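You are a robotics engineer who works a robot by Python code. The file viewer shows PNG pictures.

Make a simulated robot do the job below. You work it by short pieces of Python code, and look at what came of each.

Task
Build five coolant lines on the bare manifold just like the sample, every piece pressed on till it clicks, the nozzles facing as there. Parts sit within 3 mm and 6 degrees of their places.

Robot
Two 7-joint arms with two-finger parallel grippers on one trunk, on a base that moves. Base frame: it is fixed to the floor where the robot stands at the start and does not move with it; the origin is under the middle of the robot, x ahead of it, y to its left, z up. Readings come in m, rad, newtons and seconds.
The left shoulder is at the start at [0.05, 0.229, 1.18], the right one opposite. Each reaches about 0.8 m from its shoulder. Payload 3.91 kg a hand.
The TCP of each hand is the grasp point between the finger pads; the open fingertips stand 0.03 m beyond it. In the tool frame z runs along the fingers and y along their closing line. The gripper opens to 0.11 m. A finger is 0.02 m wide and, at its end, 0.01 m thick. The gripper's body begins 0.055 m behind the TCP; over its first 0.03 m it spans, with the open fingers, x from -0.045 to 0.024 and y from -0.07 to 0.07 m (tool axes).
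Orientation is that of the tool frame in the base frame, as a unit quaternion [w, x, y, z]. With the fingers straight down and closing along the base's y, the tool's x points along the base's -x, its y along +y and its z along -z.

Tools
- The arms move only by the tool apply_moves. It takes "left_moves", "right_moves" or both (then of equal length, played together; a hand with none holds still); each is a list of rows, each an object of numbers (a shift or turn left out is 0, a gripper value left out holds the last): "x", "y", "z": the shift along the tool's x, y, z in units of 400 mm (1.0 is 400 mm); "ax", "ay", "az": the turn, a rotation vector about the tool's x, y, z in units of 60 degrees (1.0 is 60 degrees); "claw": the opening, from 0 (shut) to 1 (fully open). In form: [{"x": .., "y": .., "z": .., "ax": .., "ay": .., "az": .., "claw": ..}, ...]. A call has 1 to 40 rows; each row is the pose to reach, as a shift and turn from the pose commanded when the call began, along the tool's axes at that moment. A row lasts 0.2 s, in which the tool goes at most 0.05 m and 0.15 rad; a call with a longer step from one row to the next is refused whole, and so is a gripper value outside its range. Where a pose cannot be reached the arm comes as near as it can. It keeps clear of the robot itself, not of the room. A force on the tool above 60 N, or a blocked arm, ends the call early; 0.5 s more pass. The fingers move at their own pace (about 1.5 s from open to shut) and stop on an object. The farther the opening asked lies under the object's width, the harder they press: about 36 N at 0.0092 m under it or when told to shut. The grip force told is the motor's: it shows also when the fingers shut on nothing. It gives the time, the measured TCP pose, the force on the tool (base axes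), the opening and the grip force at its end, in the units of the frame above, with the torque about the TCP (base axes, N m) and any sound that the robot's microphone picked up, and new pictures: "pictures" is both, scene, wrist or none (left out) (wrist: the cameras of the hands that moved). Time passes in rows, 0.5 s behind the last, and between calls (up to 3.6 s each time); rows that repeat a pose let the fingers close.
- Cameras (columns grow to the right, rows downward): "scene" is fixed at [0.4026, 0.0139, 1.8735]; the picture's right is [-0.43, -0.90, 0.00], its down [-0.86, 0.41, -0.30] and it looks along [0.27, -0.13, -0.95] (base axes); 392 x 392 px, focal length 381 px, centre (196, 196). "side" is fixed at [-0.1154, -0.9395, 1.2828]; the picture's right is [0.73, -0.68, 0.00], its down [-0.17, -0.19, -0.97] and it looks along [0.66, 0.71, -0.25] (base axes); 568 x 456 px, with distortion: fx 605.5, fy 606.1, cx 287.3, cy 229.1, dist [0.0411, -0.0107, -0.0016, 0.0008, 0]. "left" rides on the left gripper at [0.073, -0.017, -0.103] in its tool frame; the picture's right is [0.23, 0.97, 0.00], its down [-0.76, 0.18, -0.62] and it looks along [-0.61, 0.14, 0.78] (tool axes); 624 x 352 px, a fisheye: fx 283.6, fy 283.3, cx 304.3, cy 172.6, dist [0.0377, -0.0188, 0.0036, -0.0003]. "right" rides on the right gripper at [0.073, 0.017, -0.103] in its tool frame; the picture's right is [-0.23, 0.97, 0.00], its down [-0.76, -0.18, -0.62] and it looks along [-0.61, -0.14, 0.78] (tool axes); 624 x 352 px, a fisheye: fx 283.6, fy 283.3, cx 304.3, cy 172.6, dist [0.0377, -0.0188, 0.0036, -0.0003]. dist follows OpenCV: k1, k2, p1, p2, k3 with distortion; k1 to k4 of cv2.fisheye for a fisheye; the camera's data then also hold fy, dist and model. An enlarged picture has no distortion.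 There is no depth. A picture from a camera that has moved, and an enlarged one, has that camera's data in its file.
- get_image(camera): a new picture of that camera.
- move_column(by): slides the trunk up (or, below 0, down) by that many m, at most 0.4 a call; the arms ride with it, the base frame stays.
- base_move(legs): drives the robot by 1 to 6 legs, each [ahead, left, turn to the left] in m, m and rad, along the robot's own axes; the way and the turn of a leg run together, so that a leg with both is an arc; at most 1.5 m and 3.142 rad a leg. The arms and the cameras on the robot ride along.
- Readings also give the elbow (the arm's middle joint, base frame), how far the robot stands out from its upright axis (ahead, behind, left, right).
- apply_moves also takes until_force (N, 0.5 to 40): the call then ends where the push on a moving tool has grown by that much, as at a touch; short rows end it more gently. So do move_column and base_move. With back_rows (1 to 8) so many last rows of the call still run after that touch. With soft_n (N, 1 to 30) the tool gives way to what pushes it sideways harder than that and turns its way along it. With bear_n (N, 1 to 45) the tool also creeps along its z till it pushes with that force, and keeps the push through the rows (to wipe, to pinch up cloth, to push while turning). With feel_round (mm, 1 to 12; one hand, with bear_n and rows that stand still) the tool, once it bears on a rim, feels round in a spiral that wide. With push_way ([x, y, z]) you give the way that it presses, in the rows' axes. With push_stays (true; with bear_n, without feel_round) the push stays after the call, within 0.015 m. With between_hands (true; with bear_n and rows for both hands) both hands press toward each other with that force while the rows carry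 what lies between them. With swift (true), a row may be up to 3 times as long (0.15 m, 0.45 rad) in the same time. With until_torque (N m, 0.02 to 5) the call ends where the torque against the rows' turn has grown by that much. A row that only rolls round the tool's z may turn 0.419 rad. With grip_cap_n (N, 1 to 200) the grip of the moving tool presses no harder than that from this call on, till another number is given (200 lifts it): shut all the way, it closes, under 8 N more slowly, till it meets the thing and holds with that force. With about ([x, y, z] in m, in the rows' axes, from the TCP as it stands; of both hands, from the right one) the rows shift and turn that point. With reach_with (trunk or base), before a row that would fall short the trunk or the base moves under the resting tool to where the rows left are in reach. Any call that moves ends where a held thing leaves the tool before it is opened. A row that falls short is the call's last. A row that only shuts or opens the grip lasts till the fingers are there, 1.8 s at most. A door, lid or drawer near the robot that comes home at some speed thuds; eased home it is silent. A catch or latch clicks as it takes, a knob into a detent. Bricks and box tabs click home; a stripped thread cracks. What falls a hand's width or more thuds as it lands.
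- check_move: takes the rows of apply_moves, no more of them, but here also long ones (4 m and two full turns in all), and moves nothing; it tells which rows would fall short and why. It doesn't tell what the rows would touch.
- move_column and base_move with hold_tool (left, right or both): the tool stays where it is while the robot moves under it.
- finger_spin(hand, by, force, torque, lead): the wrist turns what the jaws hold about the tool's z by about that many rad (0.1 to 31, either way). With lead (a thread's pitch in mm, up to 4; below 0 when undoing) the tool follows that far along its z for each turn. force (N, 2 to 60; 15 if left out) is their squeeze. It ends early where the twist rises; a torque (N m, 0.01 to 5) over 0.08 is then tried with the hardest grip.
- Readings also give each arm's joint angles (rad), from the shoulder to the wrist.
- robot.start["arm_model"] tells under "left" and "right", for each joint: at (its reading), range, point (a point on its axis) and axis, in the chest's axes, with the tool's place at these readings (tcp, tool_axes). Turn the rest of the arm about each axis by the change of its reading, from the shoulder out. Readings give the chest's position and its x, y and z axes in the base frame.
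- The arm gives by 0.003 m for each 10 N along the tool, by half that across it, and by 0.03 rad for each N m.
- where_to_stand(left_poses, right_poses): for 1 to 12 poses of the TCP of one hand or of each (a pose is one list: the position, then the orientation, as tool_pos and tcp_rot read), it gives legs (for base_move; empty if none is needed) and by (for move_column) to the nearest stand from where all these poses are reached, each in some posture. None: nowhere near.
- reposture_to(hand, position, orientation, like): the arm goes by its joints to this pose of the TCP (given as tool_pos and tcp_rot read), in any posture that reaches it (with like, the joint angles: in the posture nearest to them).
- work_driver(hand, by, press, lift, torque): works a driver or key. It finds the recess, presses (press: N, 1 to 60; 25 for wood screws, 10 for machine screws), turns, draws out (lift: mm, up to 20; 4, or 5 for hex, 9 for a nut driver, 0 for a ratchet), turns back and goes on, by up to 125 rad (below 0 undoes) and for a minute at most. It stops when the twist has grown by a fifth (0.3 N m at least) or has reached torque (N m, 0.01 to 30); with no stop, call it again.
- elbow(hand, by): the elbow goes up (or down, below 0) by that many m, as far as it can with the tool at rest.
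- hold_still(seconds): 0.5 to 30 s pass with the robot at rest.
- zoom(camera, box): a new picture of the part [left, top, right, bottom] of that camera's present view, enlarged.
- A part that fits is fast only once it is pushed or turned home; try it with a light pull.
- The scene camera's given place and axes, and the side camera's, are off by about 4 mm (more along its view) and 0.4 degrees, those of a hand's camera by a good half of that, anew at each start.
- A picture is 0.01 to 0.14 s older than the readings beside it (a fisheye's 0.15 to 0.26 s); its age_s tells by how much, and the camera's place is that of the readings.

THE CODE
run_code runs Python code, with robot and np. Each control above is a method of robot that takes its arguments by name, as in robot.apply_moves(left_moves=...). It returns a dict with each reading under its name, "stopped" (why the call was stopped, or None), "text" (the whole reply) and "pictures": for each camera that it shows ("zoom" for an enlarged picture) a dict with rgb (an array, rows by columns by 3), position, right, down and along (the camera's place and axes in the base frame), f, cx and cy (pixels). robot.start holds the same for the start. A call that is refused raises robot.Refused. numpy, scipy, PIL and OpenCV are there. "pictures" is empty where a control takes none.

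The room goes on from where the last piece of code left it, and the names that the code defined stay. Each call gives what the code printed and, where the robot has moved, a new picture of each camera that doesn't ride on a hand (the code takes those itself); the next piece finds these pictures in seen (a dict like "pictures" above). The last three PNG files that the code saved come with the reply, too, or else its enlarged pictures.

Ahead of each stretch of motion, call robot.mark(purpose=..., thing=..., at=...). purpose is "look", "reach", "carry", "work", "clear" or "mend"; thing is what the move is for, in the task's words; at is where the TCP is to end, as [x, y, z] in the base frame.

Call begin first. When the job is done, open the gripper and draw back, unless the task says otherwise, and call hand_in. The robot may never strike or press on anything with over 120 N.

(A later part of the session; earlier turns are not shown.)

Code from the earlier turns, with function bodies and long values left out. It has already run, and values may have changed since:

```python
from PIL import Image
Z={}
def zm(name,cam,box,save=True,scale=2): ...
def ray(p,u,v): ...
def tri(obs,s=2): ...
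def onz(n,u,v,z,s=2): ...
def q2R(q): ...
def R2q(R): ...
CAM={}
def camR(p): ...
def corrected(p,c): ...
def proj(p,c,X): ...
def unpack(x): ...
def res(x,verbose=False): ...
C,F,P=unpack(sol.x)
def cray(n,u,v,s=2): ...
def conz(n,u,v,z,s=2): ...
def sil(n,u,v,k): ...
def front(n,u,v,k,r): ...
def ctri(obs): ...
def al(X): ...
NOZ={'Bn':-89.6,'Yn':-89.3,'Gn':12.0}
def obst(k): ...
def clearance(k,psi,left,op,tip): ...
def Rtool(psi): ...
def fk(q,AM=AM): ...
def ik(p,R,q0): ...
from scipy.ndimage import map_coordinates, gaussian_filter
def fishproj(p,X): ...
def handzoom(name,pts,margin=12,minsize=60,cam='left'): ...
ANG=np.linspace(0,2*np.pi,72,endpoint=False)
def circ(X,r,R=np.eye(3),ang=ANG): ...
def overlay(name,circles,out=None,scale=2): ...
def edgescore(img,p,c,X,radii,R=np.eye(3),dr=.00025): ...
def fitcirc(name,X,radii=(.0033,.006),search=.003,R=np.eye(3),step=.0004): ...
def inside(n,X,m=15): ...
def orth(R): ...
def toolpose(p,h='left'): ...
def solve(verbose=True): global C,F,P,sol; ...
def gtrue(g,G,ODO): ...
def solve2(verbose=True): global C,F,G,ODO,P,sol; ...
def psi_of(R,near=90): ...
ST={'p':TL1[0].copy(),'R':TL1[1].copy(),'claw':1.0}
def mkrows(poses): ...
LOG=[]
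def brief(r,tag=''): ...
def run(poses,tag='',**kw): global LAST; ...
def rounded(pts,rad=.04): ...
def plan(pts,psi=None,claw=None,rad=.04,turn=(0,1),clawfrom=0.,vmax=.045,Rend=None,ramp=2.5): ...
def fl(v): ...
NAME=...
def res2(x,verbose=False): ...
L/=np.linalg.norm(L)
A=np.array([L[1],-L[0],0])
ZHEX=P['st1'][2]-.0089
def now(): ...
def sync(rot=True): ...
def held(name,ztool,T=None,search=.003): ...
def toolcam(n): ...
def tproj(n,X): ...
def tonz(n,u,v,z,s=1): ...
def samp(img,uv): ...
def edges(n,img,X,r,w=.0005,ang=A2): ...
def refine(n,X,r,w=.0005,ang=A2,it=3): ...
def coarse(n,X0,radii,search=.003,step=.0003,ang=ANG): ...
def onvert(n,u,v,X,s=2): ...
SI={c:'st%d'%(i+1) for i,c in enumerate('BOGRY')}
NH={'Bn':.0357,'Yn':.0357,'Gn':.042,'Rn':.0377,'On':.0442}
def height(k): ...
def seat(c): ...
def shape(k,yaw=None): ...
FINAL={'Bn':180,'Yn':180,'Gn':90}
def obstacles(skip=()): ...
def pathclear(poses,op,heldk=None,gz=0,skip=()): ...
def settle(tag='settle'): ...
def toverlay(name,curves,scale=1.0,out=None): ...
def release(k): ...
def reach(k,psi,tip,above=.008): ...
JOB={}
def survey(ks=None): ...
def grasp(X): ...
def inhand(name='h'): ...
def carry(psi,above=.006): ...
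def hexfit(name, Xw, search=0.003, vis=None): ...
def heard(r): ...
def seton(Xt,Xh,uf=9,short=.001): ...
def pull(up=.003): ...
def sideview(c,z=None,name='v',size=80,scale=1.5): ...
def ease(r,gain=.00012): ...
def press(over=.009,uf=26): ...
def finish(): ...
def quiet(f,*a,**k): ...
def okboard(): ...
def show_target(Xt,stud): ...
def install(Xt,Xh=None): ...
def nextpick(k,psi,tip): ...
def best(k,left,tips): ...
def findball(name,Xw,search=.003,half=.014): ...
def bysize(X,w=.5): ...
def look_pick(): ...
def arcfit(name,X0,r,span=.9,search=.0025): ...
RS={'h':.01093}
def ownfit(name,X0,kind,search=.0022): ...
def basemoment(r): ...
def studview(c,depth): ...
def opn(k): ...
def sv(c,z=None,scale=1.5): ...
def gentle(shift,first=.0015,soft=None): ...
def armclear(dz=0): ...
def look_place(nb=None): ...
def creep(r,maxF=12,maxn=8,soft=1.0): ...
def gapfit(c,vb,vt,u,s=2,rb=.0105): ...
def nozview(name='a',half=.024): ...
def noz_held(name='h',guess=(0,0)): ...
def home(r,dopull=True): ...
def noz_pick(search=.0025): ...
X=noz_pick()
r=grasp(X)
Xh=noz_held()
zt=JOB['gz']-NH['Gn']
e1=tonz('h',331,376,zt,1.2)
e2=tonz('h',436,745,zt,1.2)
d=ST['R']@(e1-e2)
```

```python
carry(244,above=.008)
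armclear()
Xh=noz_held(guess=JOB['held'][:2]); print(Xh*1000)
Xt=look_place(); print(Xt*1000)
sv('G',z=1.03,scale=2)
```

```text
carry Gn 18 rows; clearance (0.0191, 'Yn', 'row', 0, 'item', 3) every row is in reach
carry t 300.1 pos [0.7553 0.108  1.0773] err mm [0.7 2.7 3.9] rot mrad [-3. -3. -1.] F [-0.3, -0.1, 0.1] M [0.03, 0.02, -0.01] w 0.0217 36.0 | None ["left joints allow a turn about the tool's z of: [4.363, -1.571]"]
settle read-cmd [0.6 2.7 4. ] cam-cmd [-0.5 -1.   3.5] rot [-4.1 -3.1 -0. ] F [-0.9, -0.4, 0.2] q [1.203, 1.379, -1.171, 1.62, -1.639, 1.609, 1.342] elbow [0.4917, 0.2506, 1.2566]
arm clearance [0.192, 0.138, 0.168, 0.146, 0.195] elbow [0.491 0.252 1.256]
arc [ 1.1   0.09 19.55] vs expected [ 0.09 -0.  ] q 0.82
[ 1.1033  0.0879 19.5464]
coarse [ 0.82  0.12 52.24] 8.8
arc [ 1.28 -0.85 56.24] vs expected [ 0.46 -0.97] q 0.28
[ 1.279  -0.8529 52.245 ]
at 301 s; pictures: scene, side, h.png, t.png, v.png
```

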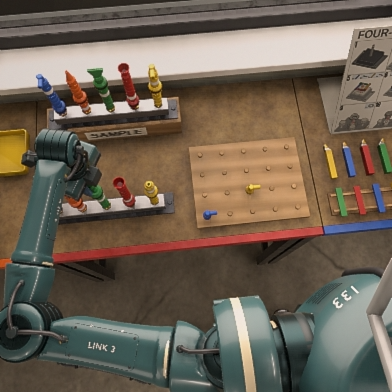

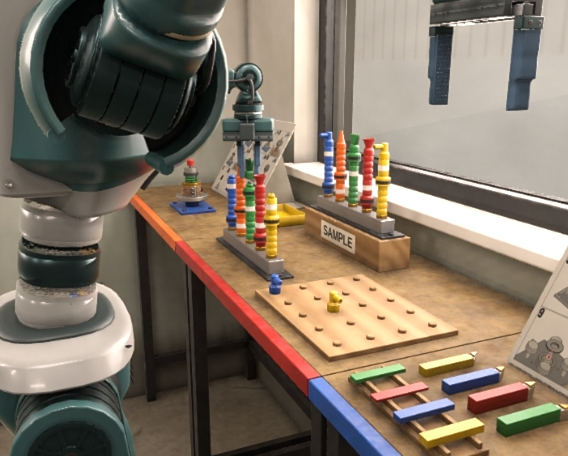

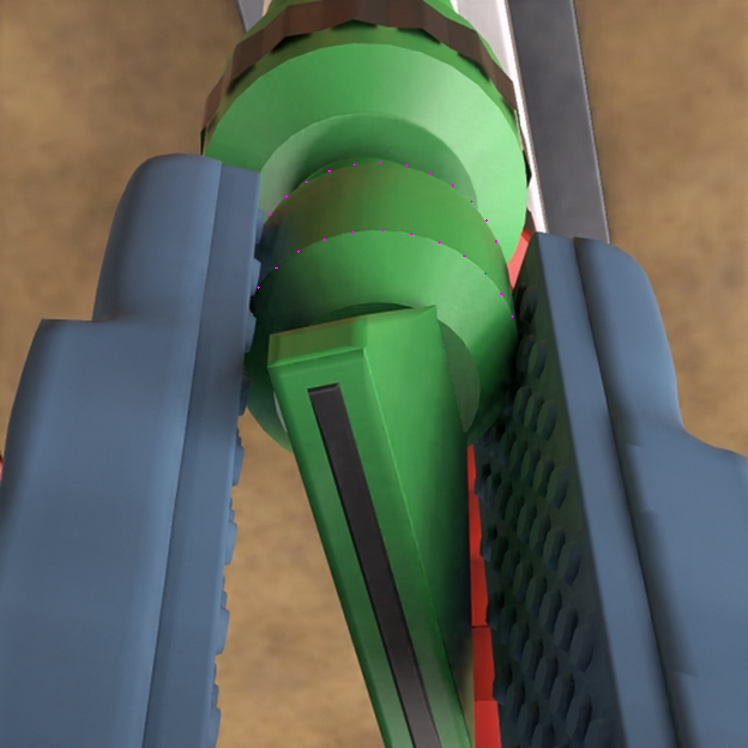

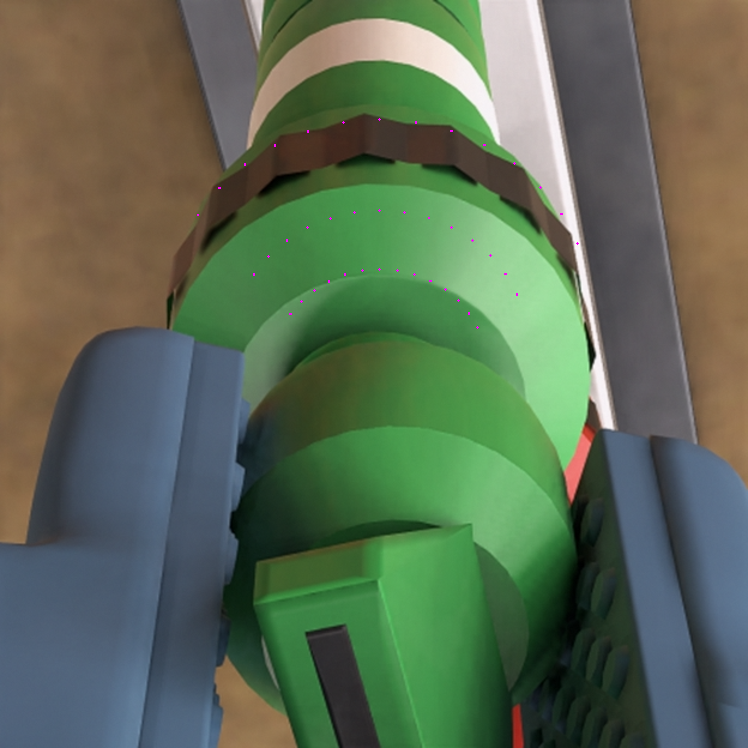

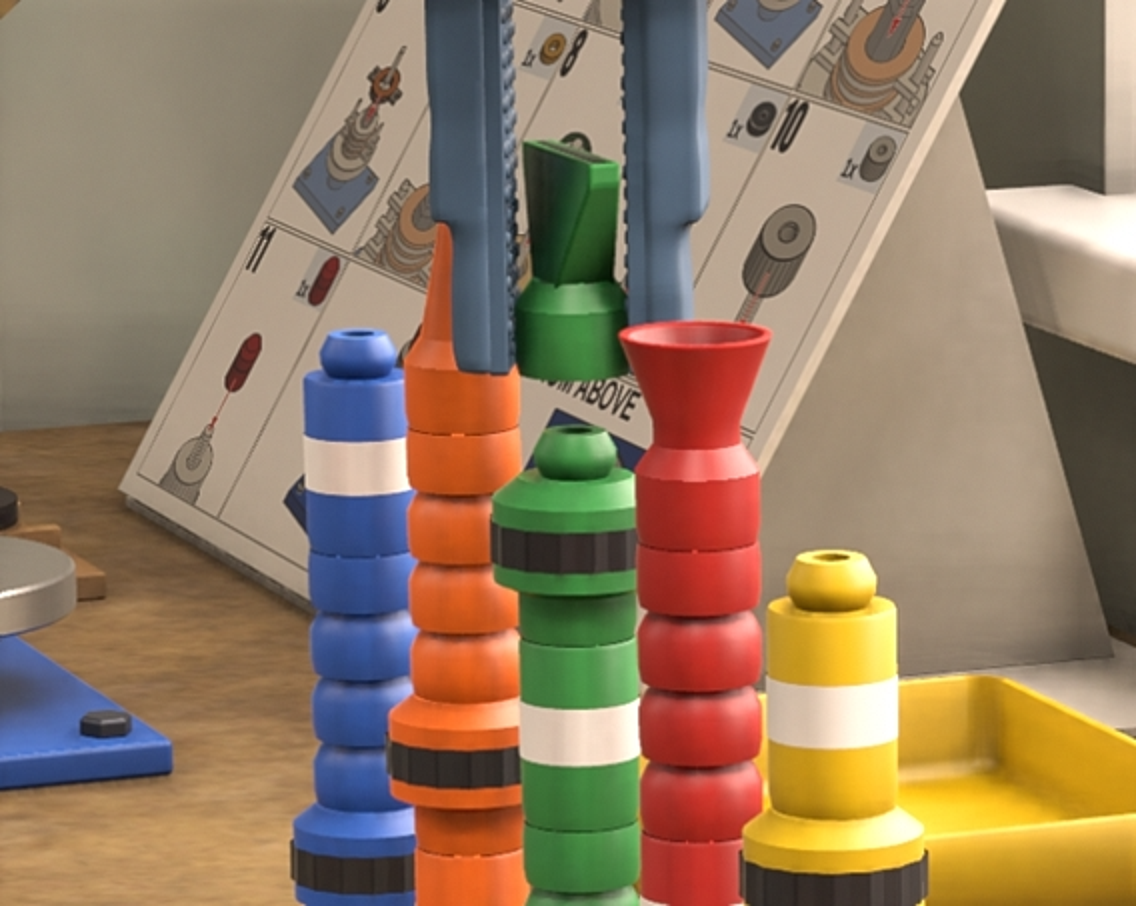

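```python
print(RS)
Xt=gapfit('G',381,431,575,rb=.0108); print(Xt*1000, JOB['held']*1000)
```

```text
{'h': 0.01093, 'v': 0.01092, 'b': 0.01093}
held bottom z 1.0460 ball top z 1.0345 (model 1.0328) gap 11.50; model gap 10.90
coarse [ 0.62  0.22 52.85] 8.8
arc [ 1.09 -0.87 56.85] vs expected [ 0.47 -1.08] q 0.27
shift [-0.0163 -0.9539]
[ 1.087  -0.866  52.8519] [ 1.1033  0.0879 19.5464]
at 301 s; pictures: t.png
```

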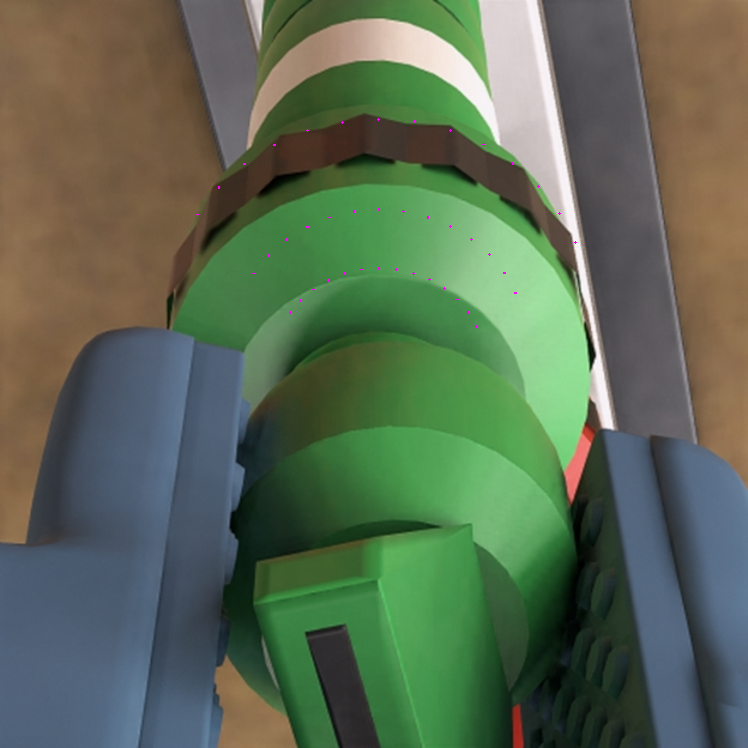

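```python
X0=ST['R'].T@(np.r_[P['st3'][:2],seat('G')]-ST['p']); print(X0*1000)
Xt=ownfit('t',X0+[-.0045,0,0],'v',search=.003); print(Xt*1000)
Image.fromarray(robot.get_image(camera='left')['pictures']['left']['rgb']).resize((1248,704),Image.BICUBIC).save('l.png')
sv('G',z=.96,scale=2)
```

```text
[-0.4785  0.3168 52.8519]
coarse [-3.68  0.22 52.85] 22.1
arc [-3.5   0.19 56.85] vs expected [ 0.18 -0.03] q 0.71
[-3.5007  0.1892 52.8519]
at 301 s; pictures: t.png, l.png, v.png
```

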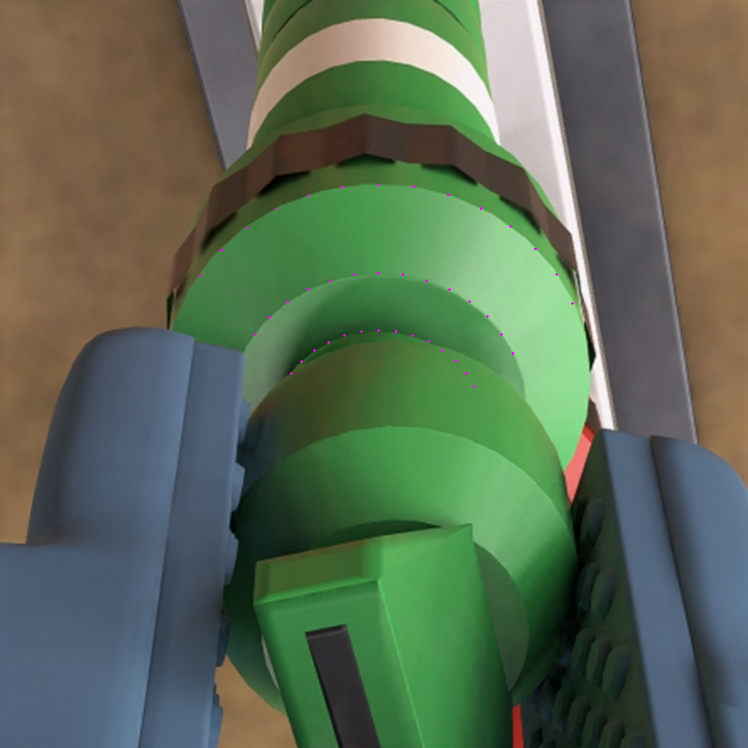

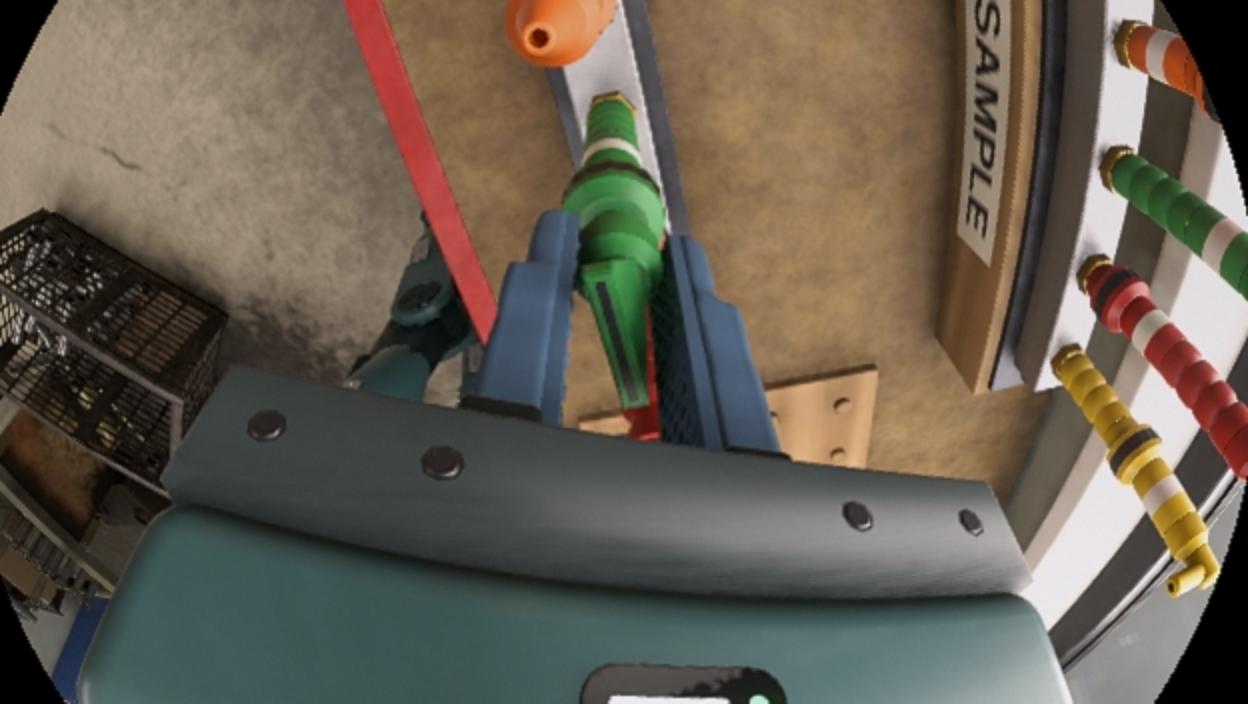

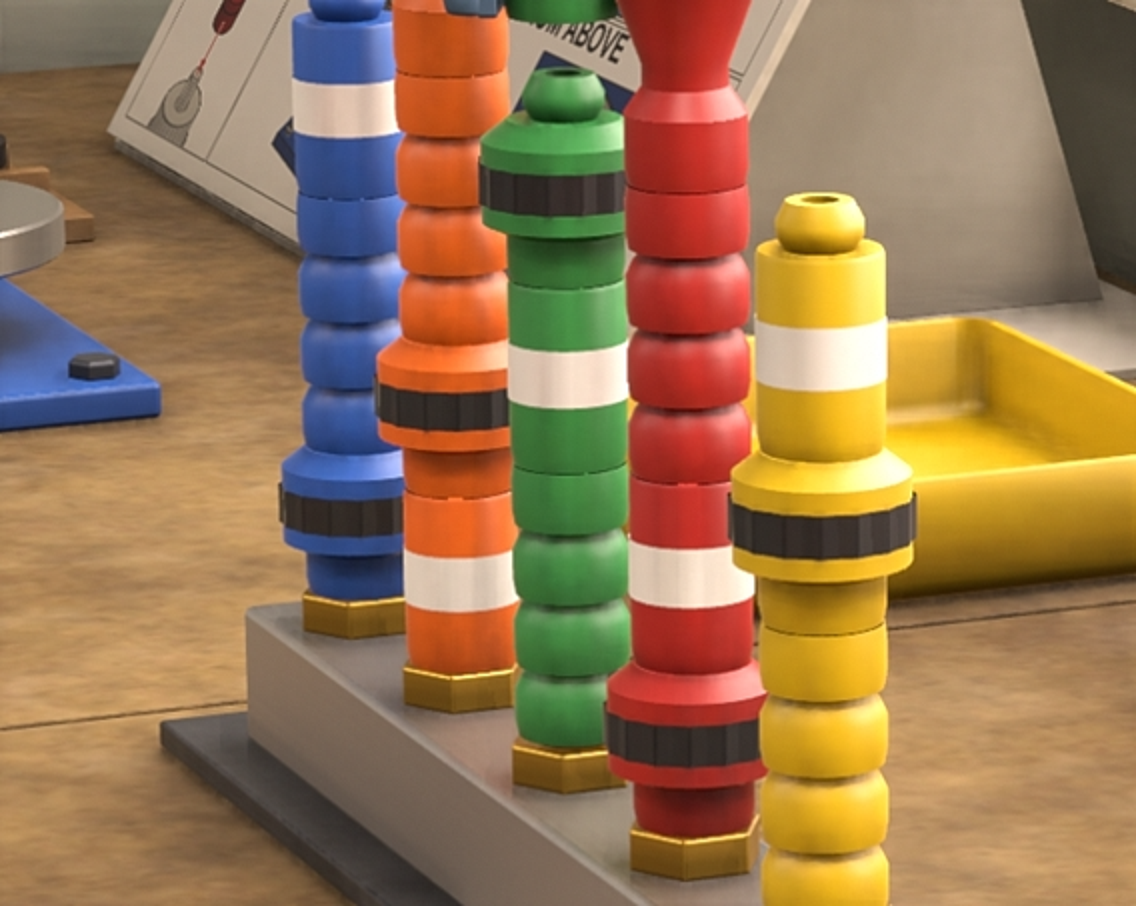

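```python
T=now()
Xo=np.r_[P['st2'][:2],seat('O')+NH['On']]; Xo_t=ST['R'].T@(Xo-ST['p']); print('orange tip expected',Xo_t*1000)
handzoom('o',[T[0]+T[1]@(Xo_t+[sx*.012,sy*.012,0]) for sx in(1,-1) for sy in(1,-1)],margin=4)
toverlay('o',[circ(Xo_t,.003,ang=ANG[::3])],scale=1.2)
Xs=np.r_[P['st3'][:2],ZHEX]; Xs_t=ST['R'].T@(Xs-ST['p']); print('hex expected',Xs_t*1000)
handzoom('x',[T[0]+T[1]@(Xs_t+[sx*.02,sy*.02,0]) for sx in(1,-1) for sy in(1,-1)],margin=4)
toverlay('x',[circ(Xs_t,.011,ang=ANG[::3]),circ(Xs_t,.013,ang=ANG[::3])],scale=1.2)
```

```text
orange tip expected [ 56.9324 -27.6468   8.579 ]
hex expected [ -0.4451   0.0693 174.1517]
at 301 s; pictures: o.png, x.png
```

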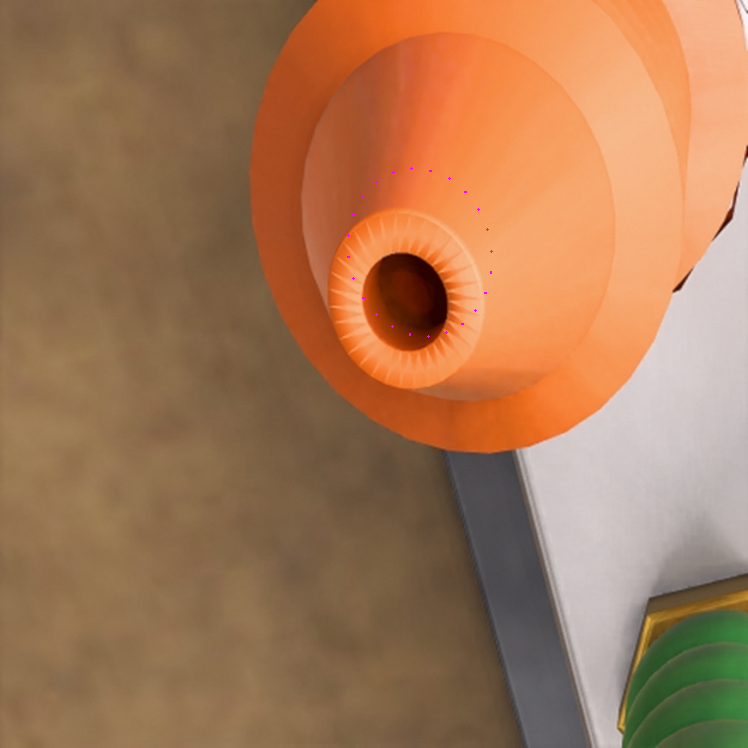

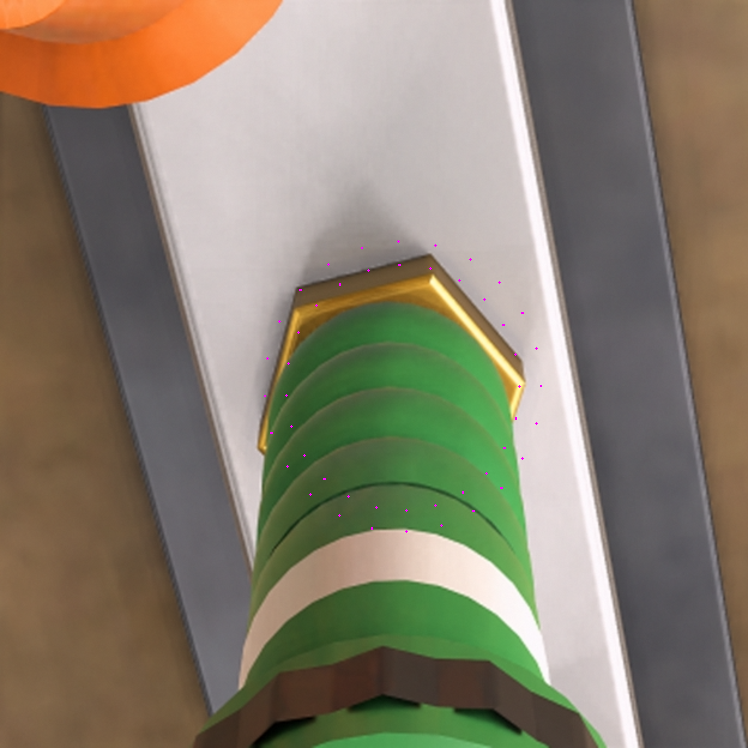

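```python
import re
def g(t,key):
    m=re.search(r'^'+key+r': (.*)$',t,re.M); return m.group(1) if m else None
idx=[i for i,(tag,t) in enumerate(LOG) if 'pop' in ' '.join(l for l in t.split('\n') if l.startswith('heard'))]
print(idx,len(LOG))
for i in range(idx[0]-4,min(len(LOG),idx[0]+60)):
    tag,t=LOG[i]; print(i,tag,g(t,'clock'),g(t,'left_tool_pos'),g(t,'left_wrist_force'),g(t,'left_grip_width'),[l for l in t.split('\n') if l.startswith('heard')])
```

```text
[48, 123] 159
44 hover 97.9 [0.6612, -0.306, 0.9503] [-0.4, -0.3, 0.2] 0.0317 []
45 grasp 100.2 [0.6593, -0.305, 0.9115] [-0.2, -0.2, 0.3] 0.0206 []
46 carry 103.9 [0.7529, 0.1072, 1.0137] [0.2, 0.0, 0.1] 0.0206 []
47 set on 106.0 [0.7541, 0.1072, 1.0018] [-0.8, 0.5, 3.7] 0.0206 []
48 press 107.3 [0.7531, 0.1063, 1.0001] [-0.5, 0.8, 19.6] 0.0206 ['heard: snap, pop']
49 pull 108.2 [0.7554, 0.1071, 1.0015] [-0.2, -1.5, -1.0] 0.0206 []
50 lift 109.3 [0.7546, 0.1058, 1.016] [0.9, 0.1, -0.4] 0.0206 []
51 set on 111.6 [0.7556, 0.1066, 1.0014] [1.5, -0.2, 0.0] 0.0206 []
52 creep 112.1 [0.7539, 0.1074, 1.002] [-0.4, 0.1, 2.1] 0.0206 []
53 creep 112.7 [0.7551, 0.1059, 1.0004] [-0.2, -0.2, 1.9] 0.0206 []
54 creep 113.0 [0.755, 0.1059, 1.0004] [-1.2, -0.9, 4.3] 0.0206 []
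55 creep 113.4 [0.7549, 0.1058, 1.0004] [-0.3, 0.2, 8.3] 0.0206 []
56 creep 113.8 [0.7547, 0.1056, 1.0004] [0.8, 1.4, 9.9] 0.0206 []
57 creep 114.1 [0.755, 0.1056, 1.0004] [-2.0, 1.9, 14.6] 0.0206 []
58 creep 114.6 [0.7548, 0.1057, 1.0004] [-0.5, 1.7, 18.8] 0.0206 []
59 creep 115.0 [0.7547, 0.1057, 1.0004] [-0.3, 2.5, 19.7] 0.0206 []
60 creep 115.5 [0.7546, 0.1059, 1.0004] [0.1, -0.7, 22.9] 0.0206 []
61 pull 116.9 [0.7554, 0.1056, 1.0034] [-0.2, 0.1, 0.2] 0.0206 []
62 lift 118.2 [0.7535, 0.1066, 1.0436] [-1.2, 0.0, -0.5] 0.0206 []
63 lower 119.4 [0.7553, 0.1062, 1.0139] [-0.5, -0.6, 0.1] 0.0206 []
64 press 121.8 [0.7536, 0.1065, 0.9996] [-1.7, 0.2, 8.9] 0.0206 []
65 creep 122.3 [0.7532, 0.1066, 0.9996] [-0.9, -1.0, 15.5] 0.0206 []
66 open 123.3 [0.7554, 0.1071, 0.9991] [-0.1, -0.7, 0.1] 0.0307 []
67 regrip 125.2 [0.7546, 0.1055, 0.9569] [-1.7, -0.8, 0.4] 0.022 []
68 press 125.7 [0.7543, 0.1055, 0.9569] [-0.4, 0.8, 7.5] 0.0217 []
69 creep 126.2 [0.7542, 0.1053, 0.9569] [-0.3, 2.2, 13.0] 0.0217 []
70 creep 126.6 [0.7541, 0.1054, 0.9568] [-0.6, 1.6, 19.5] 0.0217 []
71 creep 127.0 [0.7541, 0.1054, 0.9568] [-1.6, 1.5, 22.2] 0.0217 []
72 creep 127.5 [0.7542, 0.1054, 0.9568] [-2.5, 0.7, 27.7] 0.022 []
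73 pull 128.7 [0.7544, 0.1061, 0.9581] [2.1, -1.2, 0.0] 0.0219 []
74 lift 129.9 [0.7545, 0.1051, 0.9898] [0.6, -0.2, 0.2] 0.0219 []
75 lower 130.8 [0.7545, 0.1059, 0.974] [0.2, 0.3, -0.6] 0.0219 []
76 set on 133.0 [0.7539, 0.1057, 0.9581] [-0.3, -1.0, 0.7] 0.0219 []
77 creep 133.5 [0.7539, 0.1057, 0.9582] [-0.7, -0.8, 5.2] 0.0219 ['heard: snap']
78 pull 134.2 [0.7539, 0.1057, 0.9582] [0.8, -0.7, -2.3] 0.0219 []
79 open 134.8 [0.7538, 0.1057, 0.9587] [-0.2, -0.4, -0.2] 0.0348 []
80 hover 139.8 [0.6334, -0.2338, 0.9523] [0.0, 0.3, 0.0] 0.0298 []
81 grasp 142.0 [0.6325, -0.2354, 0.91] [-0.6, 0.9, 1.1] 0.0211 []
82 carry 145.2 [0.7334, 0.0445, 0.9883] [-0.1, 0.0, 0.4] 0.0209 []
83 set on 147.2 [0.7331, 0.0442, 0.9782] [-2.2, 2.0, 1.3] 0.0209 []
84 creep 147.6 [0.7344, 0.044, 0.9764] [-2.5, 1.8, 2.7] 0.0209 []
85 creep 148.2 [0.733, 0.044, 0.9764] [-4.3, 3.0, 5.5] 0.0209 ['heard: snap']
86 pull 148.9 [0.7329, 0.044, 0.9764] [-1.3, 2.6, -3.3] 0.0209 []
87 release 150.7 [0.7323, 0.0429, 1.0193] [-0.3, 0.7, -0.5] 0.0316 []
88 hover 154.3 [0.6699, -0.3436, 0.9735] [-0.6, 0.1, 0.4] 0.0297 []
89 grasp 156.8 [0.6659, -0.3457, 0.914] [0.8, -0.3, -0.5] 0.0211 []
90 carry 161.2 [0.7937, 0.2258, 0.9907] [0.4, -0.2, 0.0] 0.0211 []
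91 set on 163.6 [0.7948, 0.2233, 0.9797] [0.6, 0.1, -1.0] 0.0211 []
92 creep 164.1 [0.7951, 0.2244, 0.9792] [1.1, 1.3, 2.3] 0.0211 []
93 creep 164.6 [0.7946, 0.2236, 0.9799] [0.5, 1.4, 5.6] 0.0211 ['heard: snap']
94 pull 165.2 [0.7948, 0.2237, 0.98] [-1.3, 0.5, -3.8] 0.0211 []
95 release 167.4 [0.7979, 0.2244, 1.0369] [0.5, 0.1, -0.1] 0.0322 []
96 hover 171.6 [0.6997, -0.4007, 0.9489] [0.2, -0.1, 0.0] 0.0411 []
97 grasp 173.7 [0.6997, -0.401, 0.9079] [-0.2, -0.2, 1.4] 0.0305 []
98 carry 178.2 [0.7734, 0.1662, 0.9918] [-0.5, -0.6, 0.0] 0.0305 []
99 set on 180.4 [0.7765, 0.1645, 0.9808] [-0.8, 0.3, 1.0] 0.0305 []
100 press 181.0 [0.7753, 0.1652, 0.978] [0.4, 0.0, 6.2] 0.0305 ['heard: snap']
101 pull 181.7 [0.7754, 0.1652, 0.978] [-0.6, 0.6, -4.2] 0.0305 []
102 release 183.0 [0.7743, 0.1651, 1.019] [0.1, 0.3, -0.1] 0.0435 []
103 hover 186.6 [0.7114, -0.3538, 0.954] [-1.3, 0.4, -0.3] 0.0316 []
104 grasp 188.7 [0.7107, -0.3516, 0.9106] [-0.3, 0.1, -0.6] 0.0212 []
105 carry 193.0 [0.7944, 0.2269, 1.0411] [0.8, 0.8, -0.9] 0.0211 []
106 set on 195.1 [0.7963, 0.2253, 1.031] [-0.1, -0.9, 0.4] 0.0211 []
107 press 195.7 [0.7974, 0.2251, 1.0307] [1.7, 2.1, 8.1] 0.0211 ['heard: snap']
at 301 s; pictures: none, as the robot has not moved
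```

```python
ST['p'][2]-=.0008
k=JOB['k']; shift=np.array([-.0043,.0001])*.9
zs=seat('G')+JOB['gz']; JOB['zs']=zs; xy=(ST['p']+ST['R']@np.r_[shift,0])[:2]; z0=ST['p'][2]; print(z0-zs)
robot.mark(purpose='work',thing=NAME[k],at=fl(np.r_[P['st3'][:2],zs]))
w=np.array([.08,.22,.38,.55,.72,.88,1.]); ws=[.6,1,1,1,1,1,1]; p0=ST['p'].copy()
poses=[(np.r_[p0[:2]+(xy-p0[:2])*si,z0+(zs+.0015-z0)*wi],ST['R'],None) for wi,si in zip(w,ws)]
r=run(poses,'set on',until_force=7,soft_n=1.0); print('   base moment',basemoment(r).round(2))
assert not r['stopped']
r=creep(r,maxF=9,maxn=5)
sv('G',z=1.0,scale=2)
```

```text
0.019504654156697665
set on t 302.4 pos [0.7527 0.1047 1.0594] err mm [0.8 1.5 1.4] rot mrad [-1. -2. -1.] F [0.1, -0.9, 0.7] M [0.01, 0.0, -0.03] w 0.0217 35.9 | None ["left joints allow a turn about the tool's z of: [4.363, -1.571]"]
   base moment [0.15 0.02]
press t 303.3 pos [0.7534 0.1037 1.0559] err mm [1.5 0.5 1.1] rot mrad [-1. -2. -1.] F [0.6, -0.7, 2.2] M [0.0, -0.02, 0.01] w 0.0217 36.0 | None ["left joints allow a turn about the tool's z of: [4.363, -1.571]", 'heard: snap']
   base moment [0.11 0.07] cmd-zs -1.7
at 303 s; pictures: scene, side, v.png
```

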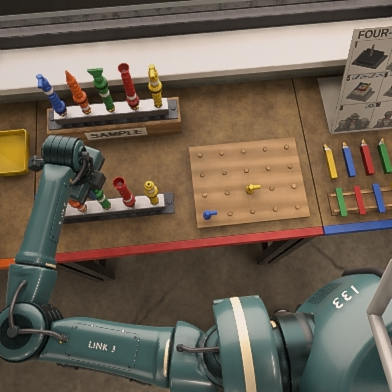

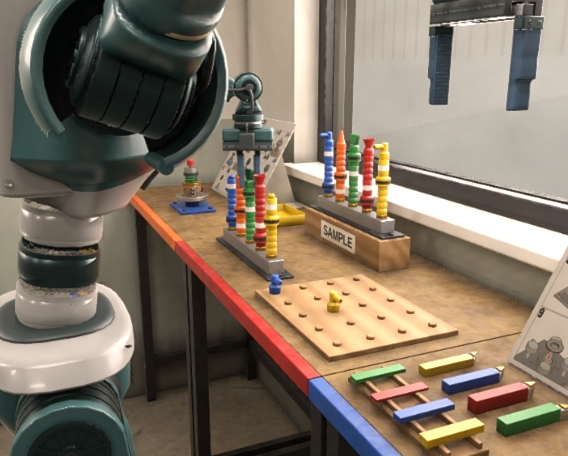

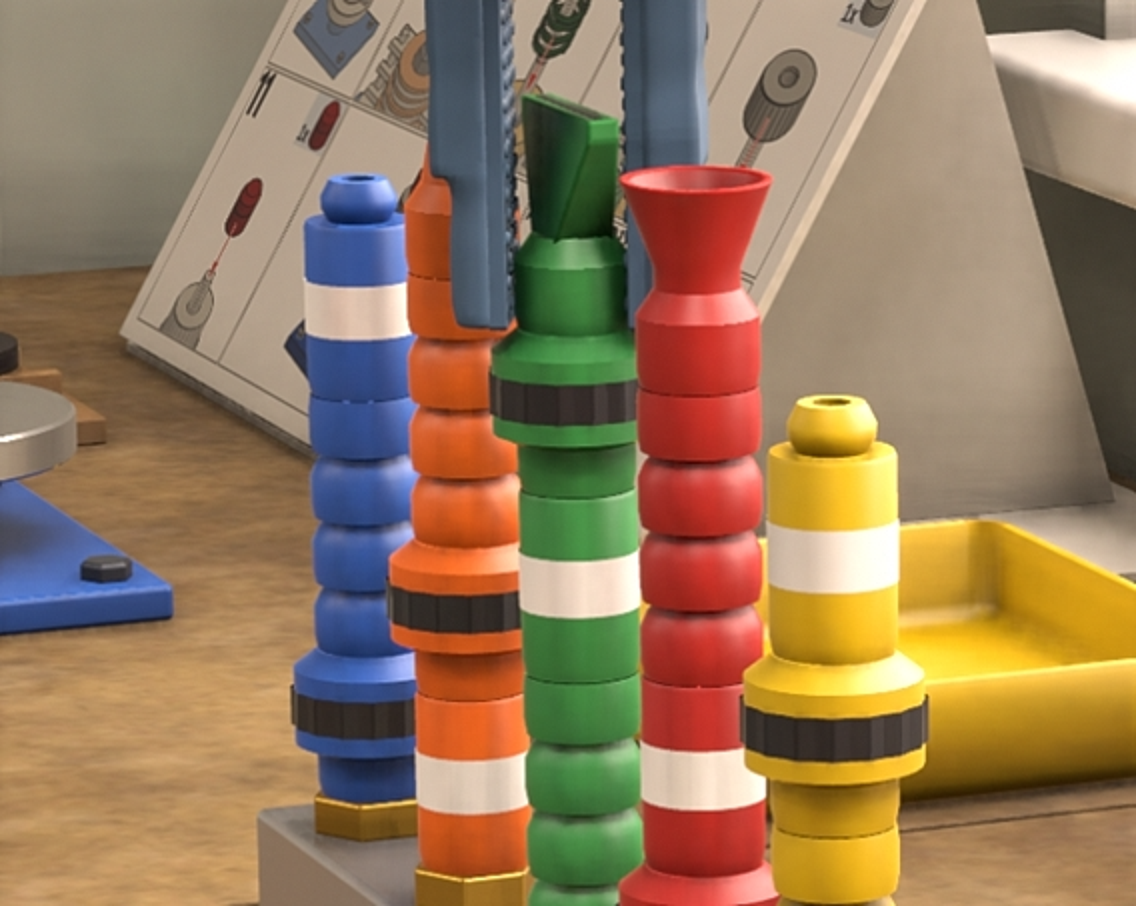

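```python
def colz(c,z,n):
    sv(c,z=z,scale=2); Z[n]=Z['v']; CAM[n]='side'; return Z[n]['rgb'].copy()
a0=colz('G',.965,'g0')
zn=ST['p'][2]+max(r['left_wrist_force'][2],0)*.00045; z0=ST['p'][2]
poses=[(np.r_[ST['p'][:2],z0+(zn+.0014-z0)*wi],ST['R'],None) for wi in (.4,.75,1)]
r=run(poses,'pull',soft_n=1.0); print(basemoment(r).round(2))
a1=colz('G',.965,'g1')
im=np.hstack([a0[:,220:340],a1[:,220:340]]); Image.fromarray(im).resize((im.shape[1]*3,im.shape[0]*3),Image.BICUBIC).save('v.png')
```

```text
pull t 304.1 pos [0.7533 0.1038 1.0563] err mm [ 1.4  0.6 -0.9] rot mrad [ 1. -1. -1.] F [0.1, 0.6, -0.9] M [0.03, -0.01, 0.0] w 0.0217 35.7 | None ["left joints allow a turn about the tool's z of: [4.363, -1.571]"]
[-0.06  0.01]
at 304 s; pictures: scene, side, v.png
```

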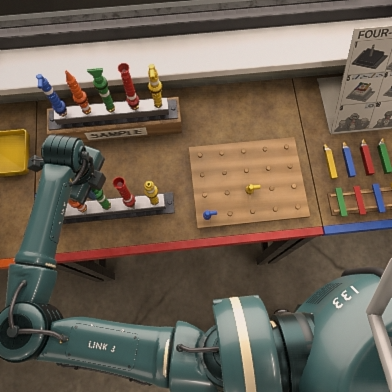

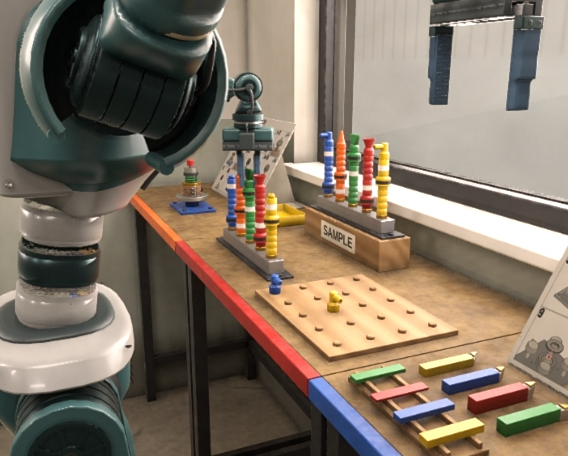

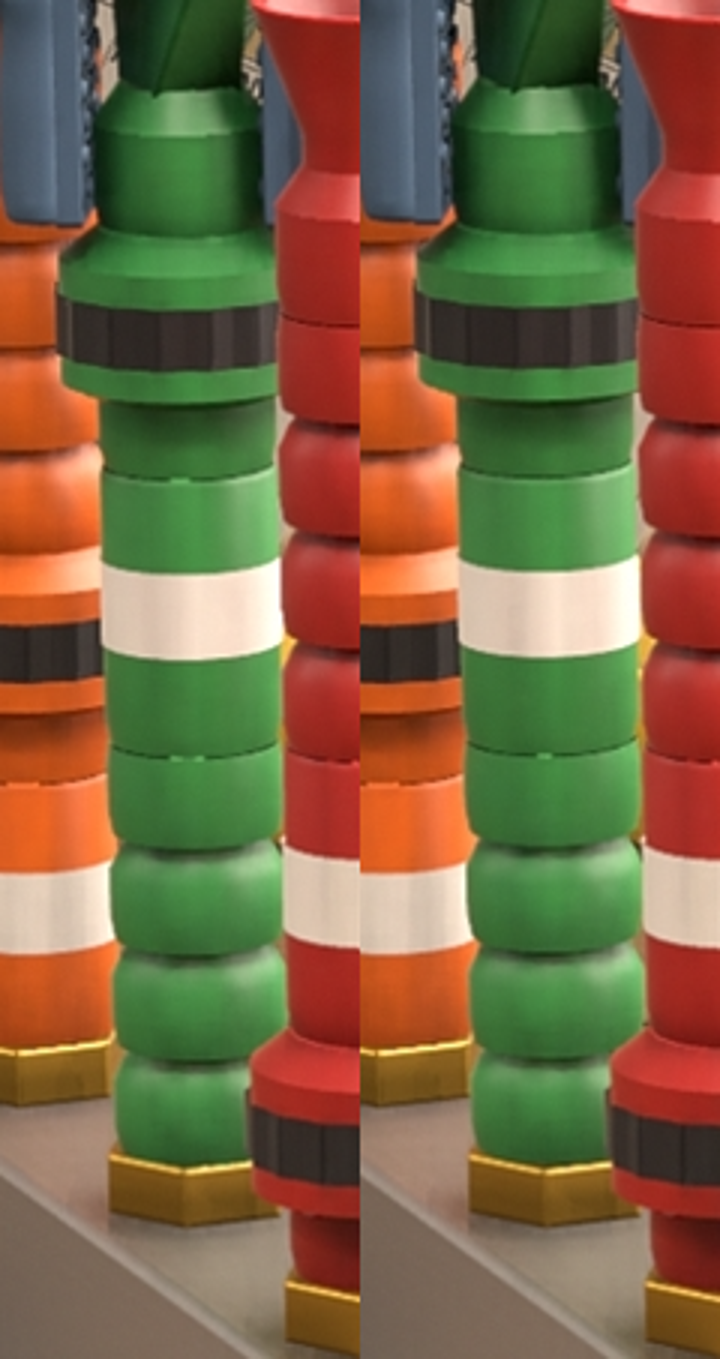

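```python
r=robot.hold_still(seconds=1.0); print(g(r['text'],'left_mean force'),r['left_wrist_force'],r['left_tool_pos'],heard(r))
a2=colz('G',.965,'g2')
im=np.hstack([a0[:,220:340],a2[:,220:340]]); Image.fromarray(im).resize((im.shape[1]*3,im.shape[0]*3),Image.BICUBIC).save('v.png')
def edgez(n,c,z0,r_=.0109,span=.004):
    # strongest horizontal edge on the near face of line c about height z0
    p=Z[n]; o,Rc=corrected(p,C['side']); S=P[SI[c]]; d=S[:2]-o[:2]; d/=np.linalg.norm(d); t=np.array([-d[1],d[0]])
    zs=np.arange(z0-span,z0+span,.00005); img=gaussian_filter(p['rgb'].astype(float),(.6,.6,0)); prof=0
    for an in np.linspace(-.35,.35,9):
        xy=S[:2]+r_*(-d*np.cos(an)+t*np.sin(an)); Xw=np.c_[np.tile(xy,(len(zs),1)),zs]; q=(Xw-o)@Rc; uv=np.c_[q[:,0]/q[:,2]*p['f']+p['cx'],q[:,1]/q[:,2]*p['f']+p['cy']]
        prof=prof+samp(img,uv)
    gr=np.linalg.norm(np.gradient(prof,axis=0),axis=1); w=np.clip(gr-gr.max()*.5,0,None); return (w@zs)/w.sum()
for n in ('g0','g1','g2'):
    b0=ZHEX+.054; print(n,'green band edges above piece foot',[round((edgez(n,'G',b0+h)-b0)*1000,2) for h in (.012,.024)], 'red',[round((edgez(n,'R',ZHEX+.0313+h)-ZHEX-.0313)*1000,2) for h in (.012,.024)],'orange',[round((edgez(n,'O',ZHEX+h)-ZHEX)*1000,2) for h in (.012,.024)],'yellow',[round((edgez(n,'Y',ZHEX+.0853+h)-ZHEX-.0853)*1000,2) for h in (.012,.024)],'blue',[round((edgez(n,'B',ZHEX+.0853+h)-ZHEX-.0853)*1000,2) for h in (.012,.024)])
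```

```text
[0.04, 0.41, 0.11] [-0.7, -0.2, 0.9] [0.752, 0.1042, 1.0568] []
g0 green band edges above piece foot [np.float64(13.43), np.float64(24.59)] red [np.float64(13.43), np.float64(24.58)] orange [np.float64(13.53), np.float64(24.68)] yellow [np.float64(13.55), np.float64(24.65)] blue [np.float64(13.68), np.float64(24.83)]
g1 green band edges above piece foot [np.float64(13.81), np.float64(24.95)] red [np.float64(13.43), np.float64(24.58)] orange [np.float64(13.53), np.float64(24.68)] yellow [np.float64(13.55), np.float64(24.65)] blue [np.float64(13.68), np.float64(24.83)]
g2 green band edges above piece foot [np.float64(14.72), np.float64(25.87)] red [np.float64(13.43), np.float64(24.58)] orange [np.float64(13.53), np.float64(24.68)] yellow [np.float64(13.55), np.float64(24.65)] blue [np.float64(13.68), np.float64(24.83)]
at 305 s; pictures: scene, side, v.png
```

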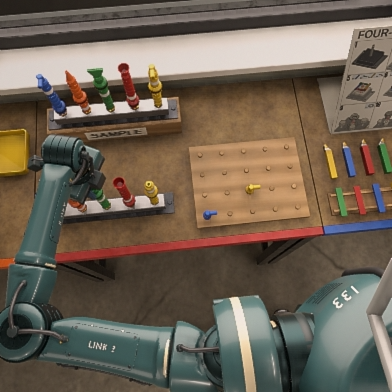

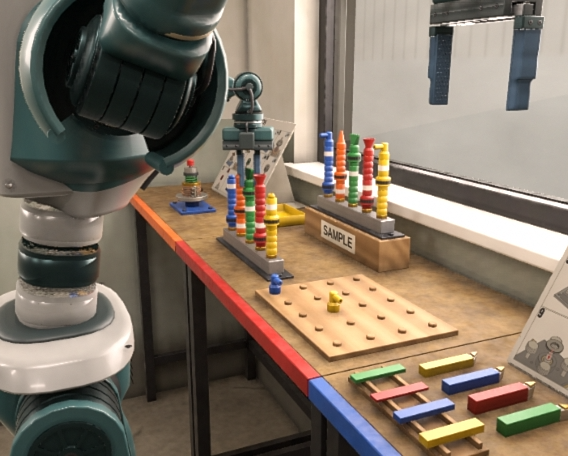

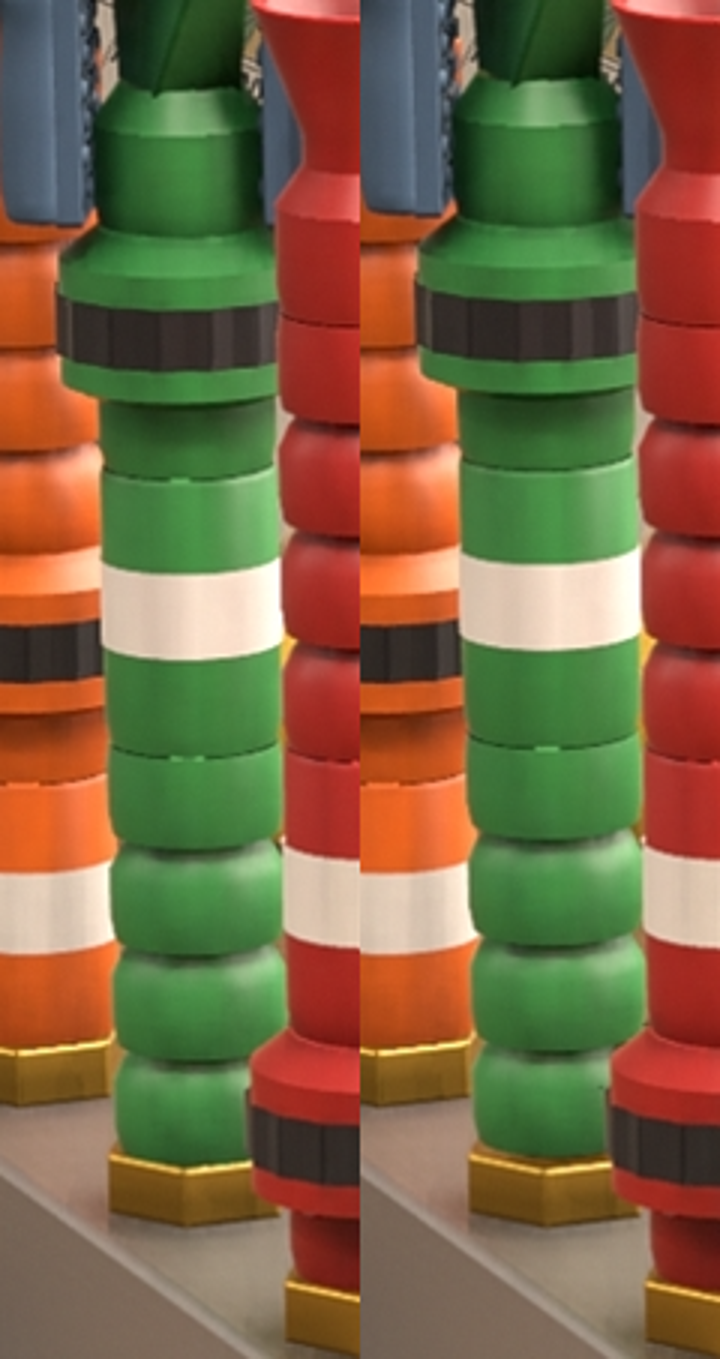

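```python
finish(); r=settle()
a3=colz('G',.965,'g3'); b0=ZHEX+.054; print([round((edgez('g3','G',b0+h)-b0)*1000,2) for h in (.012,.024)])
Xn=ST['R'].T@(np.r_[P['st3'][:2],seat('G')+.042]-ST['p']); T=now()
handzoom('n',[T[0]+T[1]@(Xn+[sx*.022,sy*.022,0]) for sx in(1,-1) for sy in(1,-1)],margin=4); toverlay('n',[circ(Xn,.003,ang=ANG[::6])],scale=1.2); print(Xn)
print([ (j['at'],j['range']) for j in robot.start['arm_model']['left']['joints']] if 'joints' in robot.start['arm_model']['left'] else robot.start['arm_model']['left'])
```

```text
release t 306.4 pos [0.7549 0.102  1.1075] err mm [ 3.  -1.2  1.5] rot mrad [-1. -2. -1.] F [-0.2, 0.4, 0.3] M [0.01, -0.06, -0.01] w 0.0334 0.1 | None ["left joints allow a turn about the tool's z of: [4.363, -1.571]"]
settle read-cmd [ 3.1 -1.5  1.8] cam-cmd [ 2.3 -2.2  0.2] rot [-1.4 -2.7  0.8] F [-0.7, -0.5, 0.0] q [1.246, 1.368, -1.124, 1.628, -1.63, 1.698, 1.358] elbow [0.4929, 0.2495, 1.2605]
[np.float64(14.81), np.float64(25.91)]
[ 0.0029 -0.0022  0.0408]
{'at': [1.74341, 0.37786, -1.38666, 1.49837, -1.42349, 1.82684, -1.98706], 'range': [[-1.15192, 2.96706], [-0.40143, 2.56563], [-2.56563, 2.56563], [0.03491, 2.51327], [-2.86234, 2.86234], [-2.00713, 2.00713], [-3.00197, 3.00197]], 'point': [[0.05, 0.1646, 0.0], [0.05, 0.229, 0.0], [0.1352, 0.2633, 0.0148], [0.3404, 0.3251, 0.0543], [0.3957, 0.2489, 0.0815], [0.4756, 0.0684, 0.1333], [0.4755, 0.0684, 0.0783]], 'axis': [[0.0, -1.0, 0.0], [-0.1717, 0.0, 0.9851], [-0.9156, -0.369, -0.1596], [0.2354, -0.1702, -0.9569], [-0.3913, 0.8846, -0.2537], [0.9146, 0.4045, -0.0004], [0.0002, 0.0005, 1.0]], 'slides': [False, False, False, False, False, False, False], 'tcp': [0.4755, 0.0683, -0.0567], 'tool_axes': [[-1.0, -0.0002, 0.0002], [-0.0002, 1.0, -0.0005], [-0.0002, -0.0005, -1.0]]}
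at 307 s; pictures: scene, side, v.png, n.png
```

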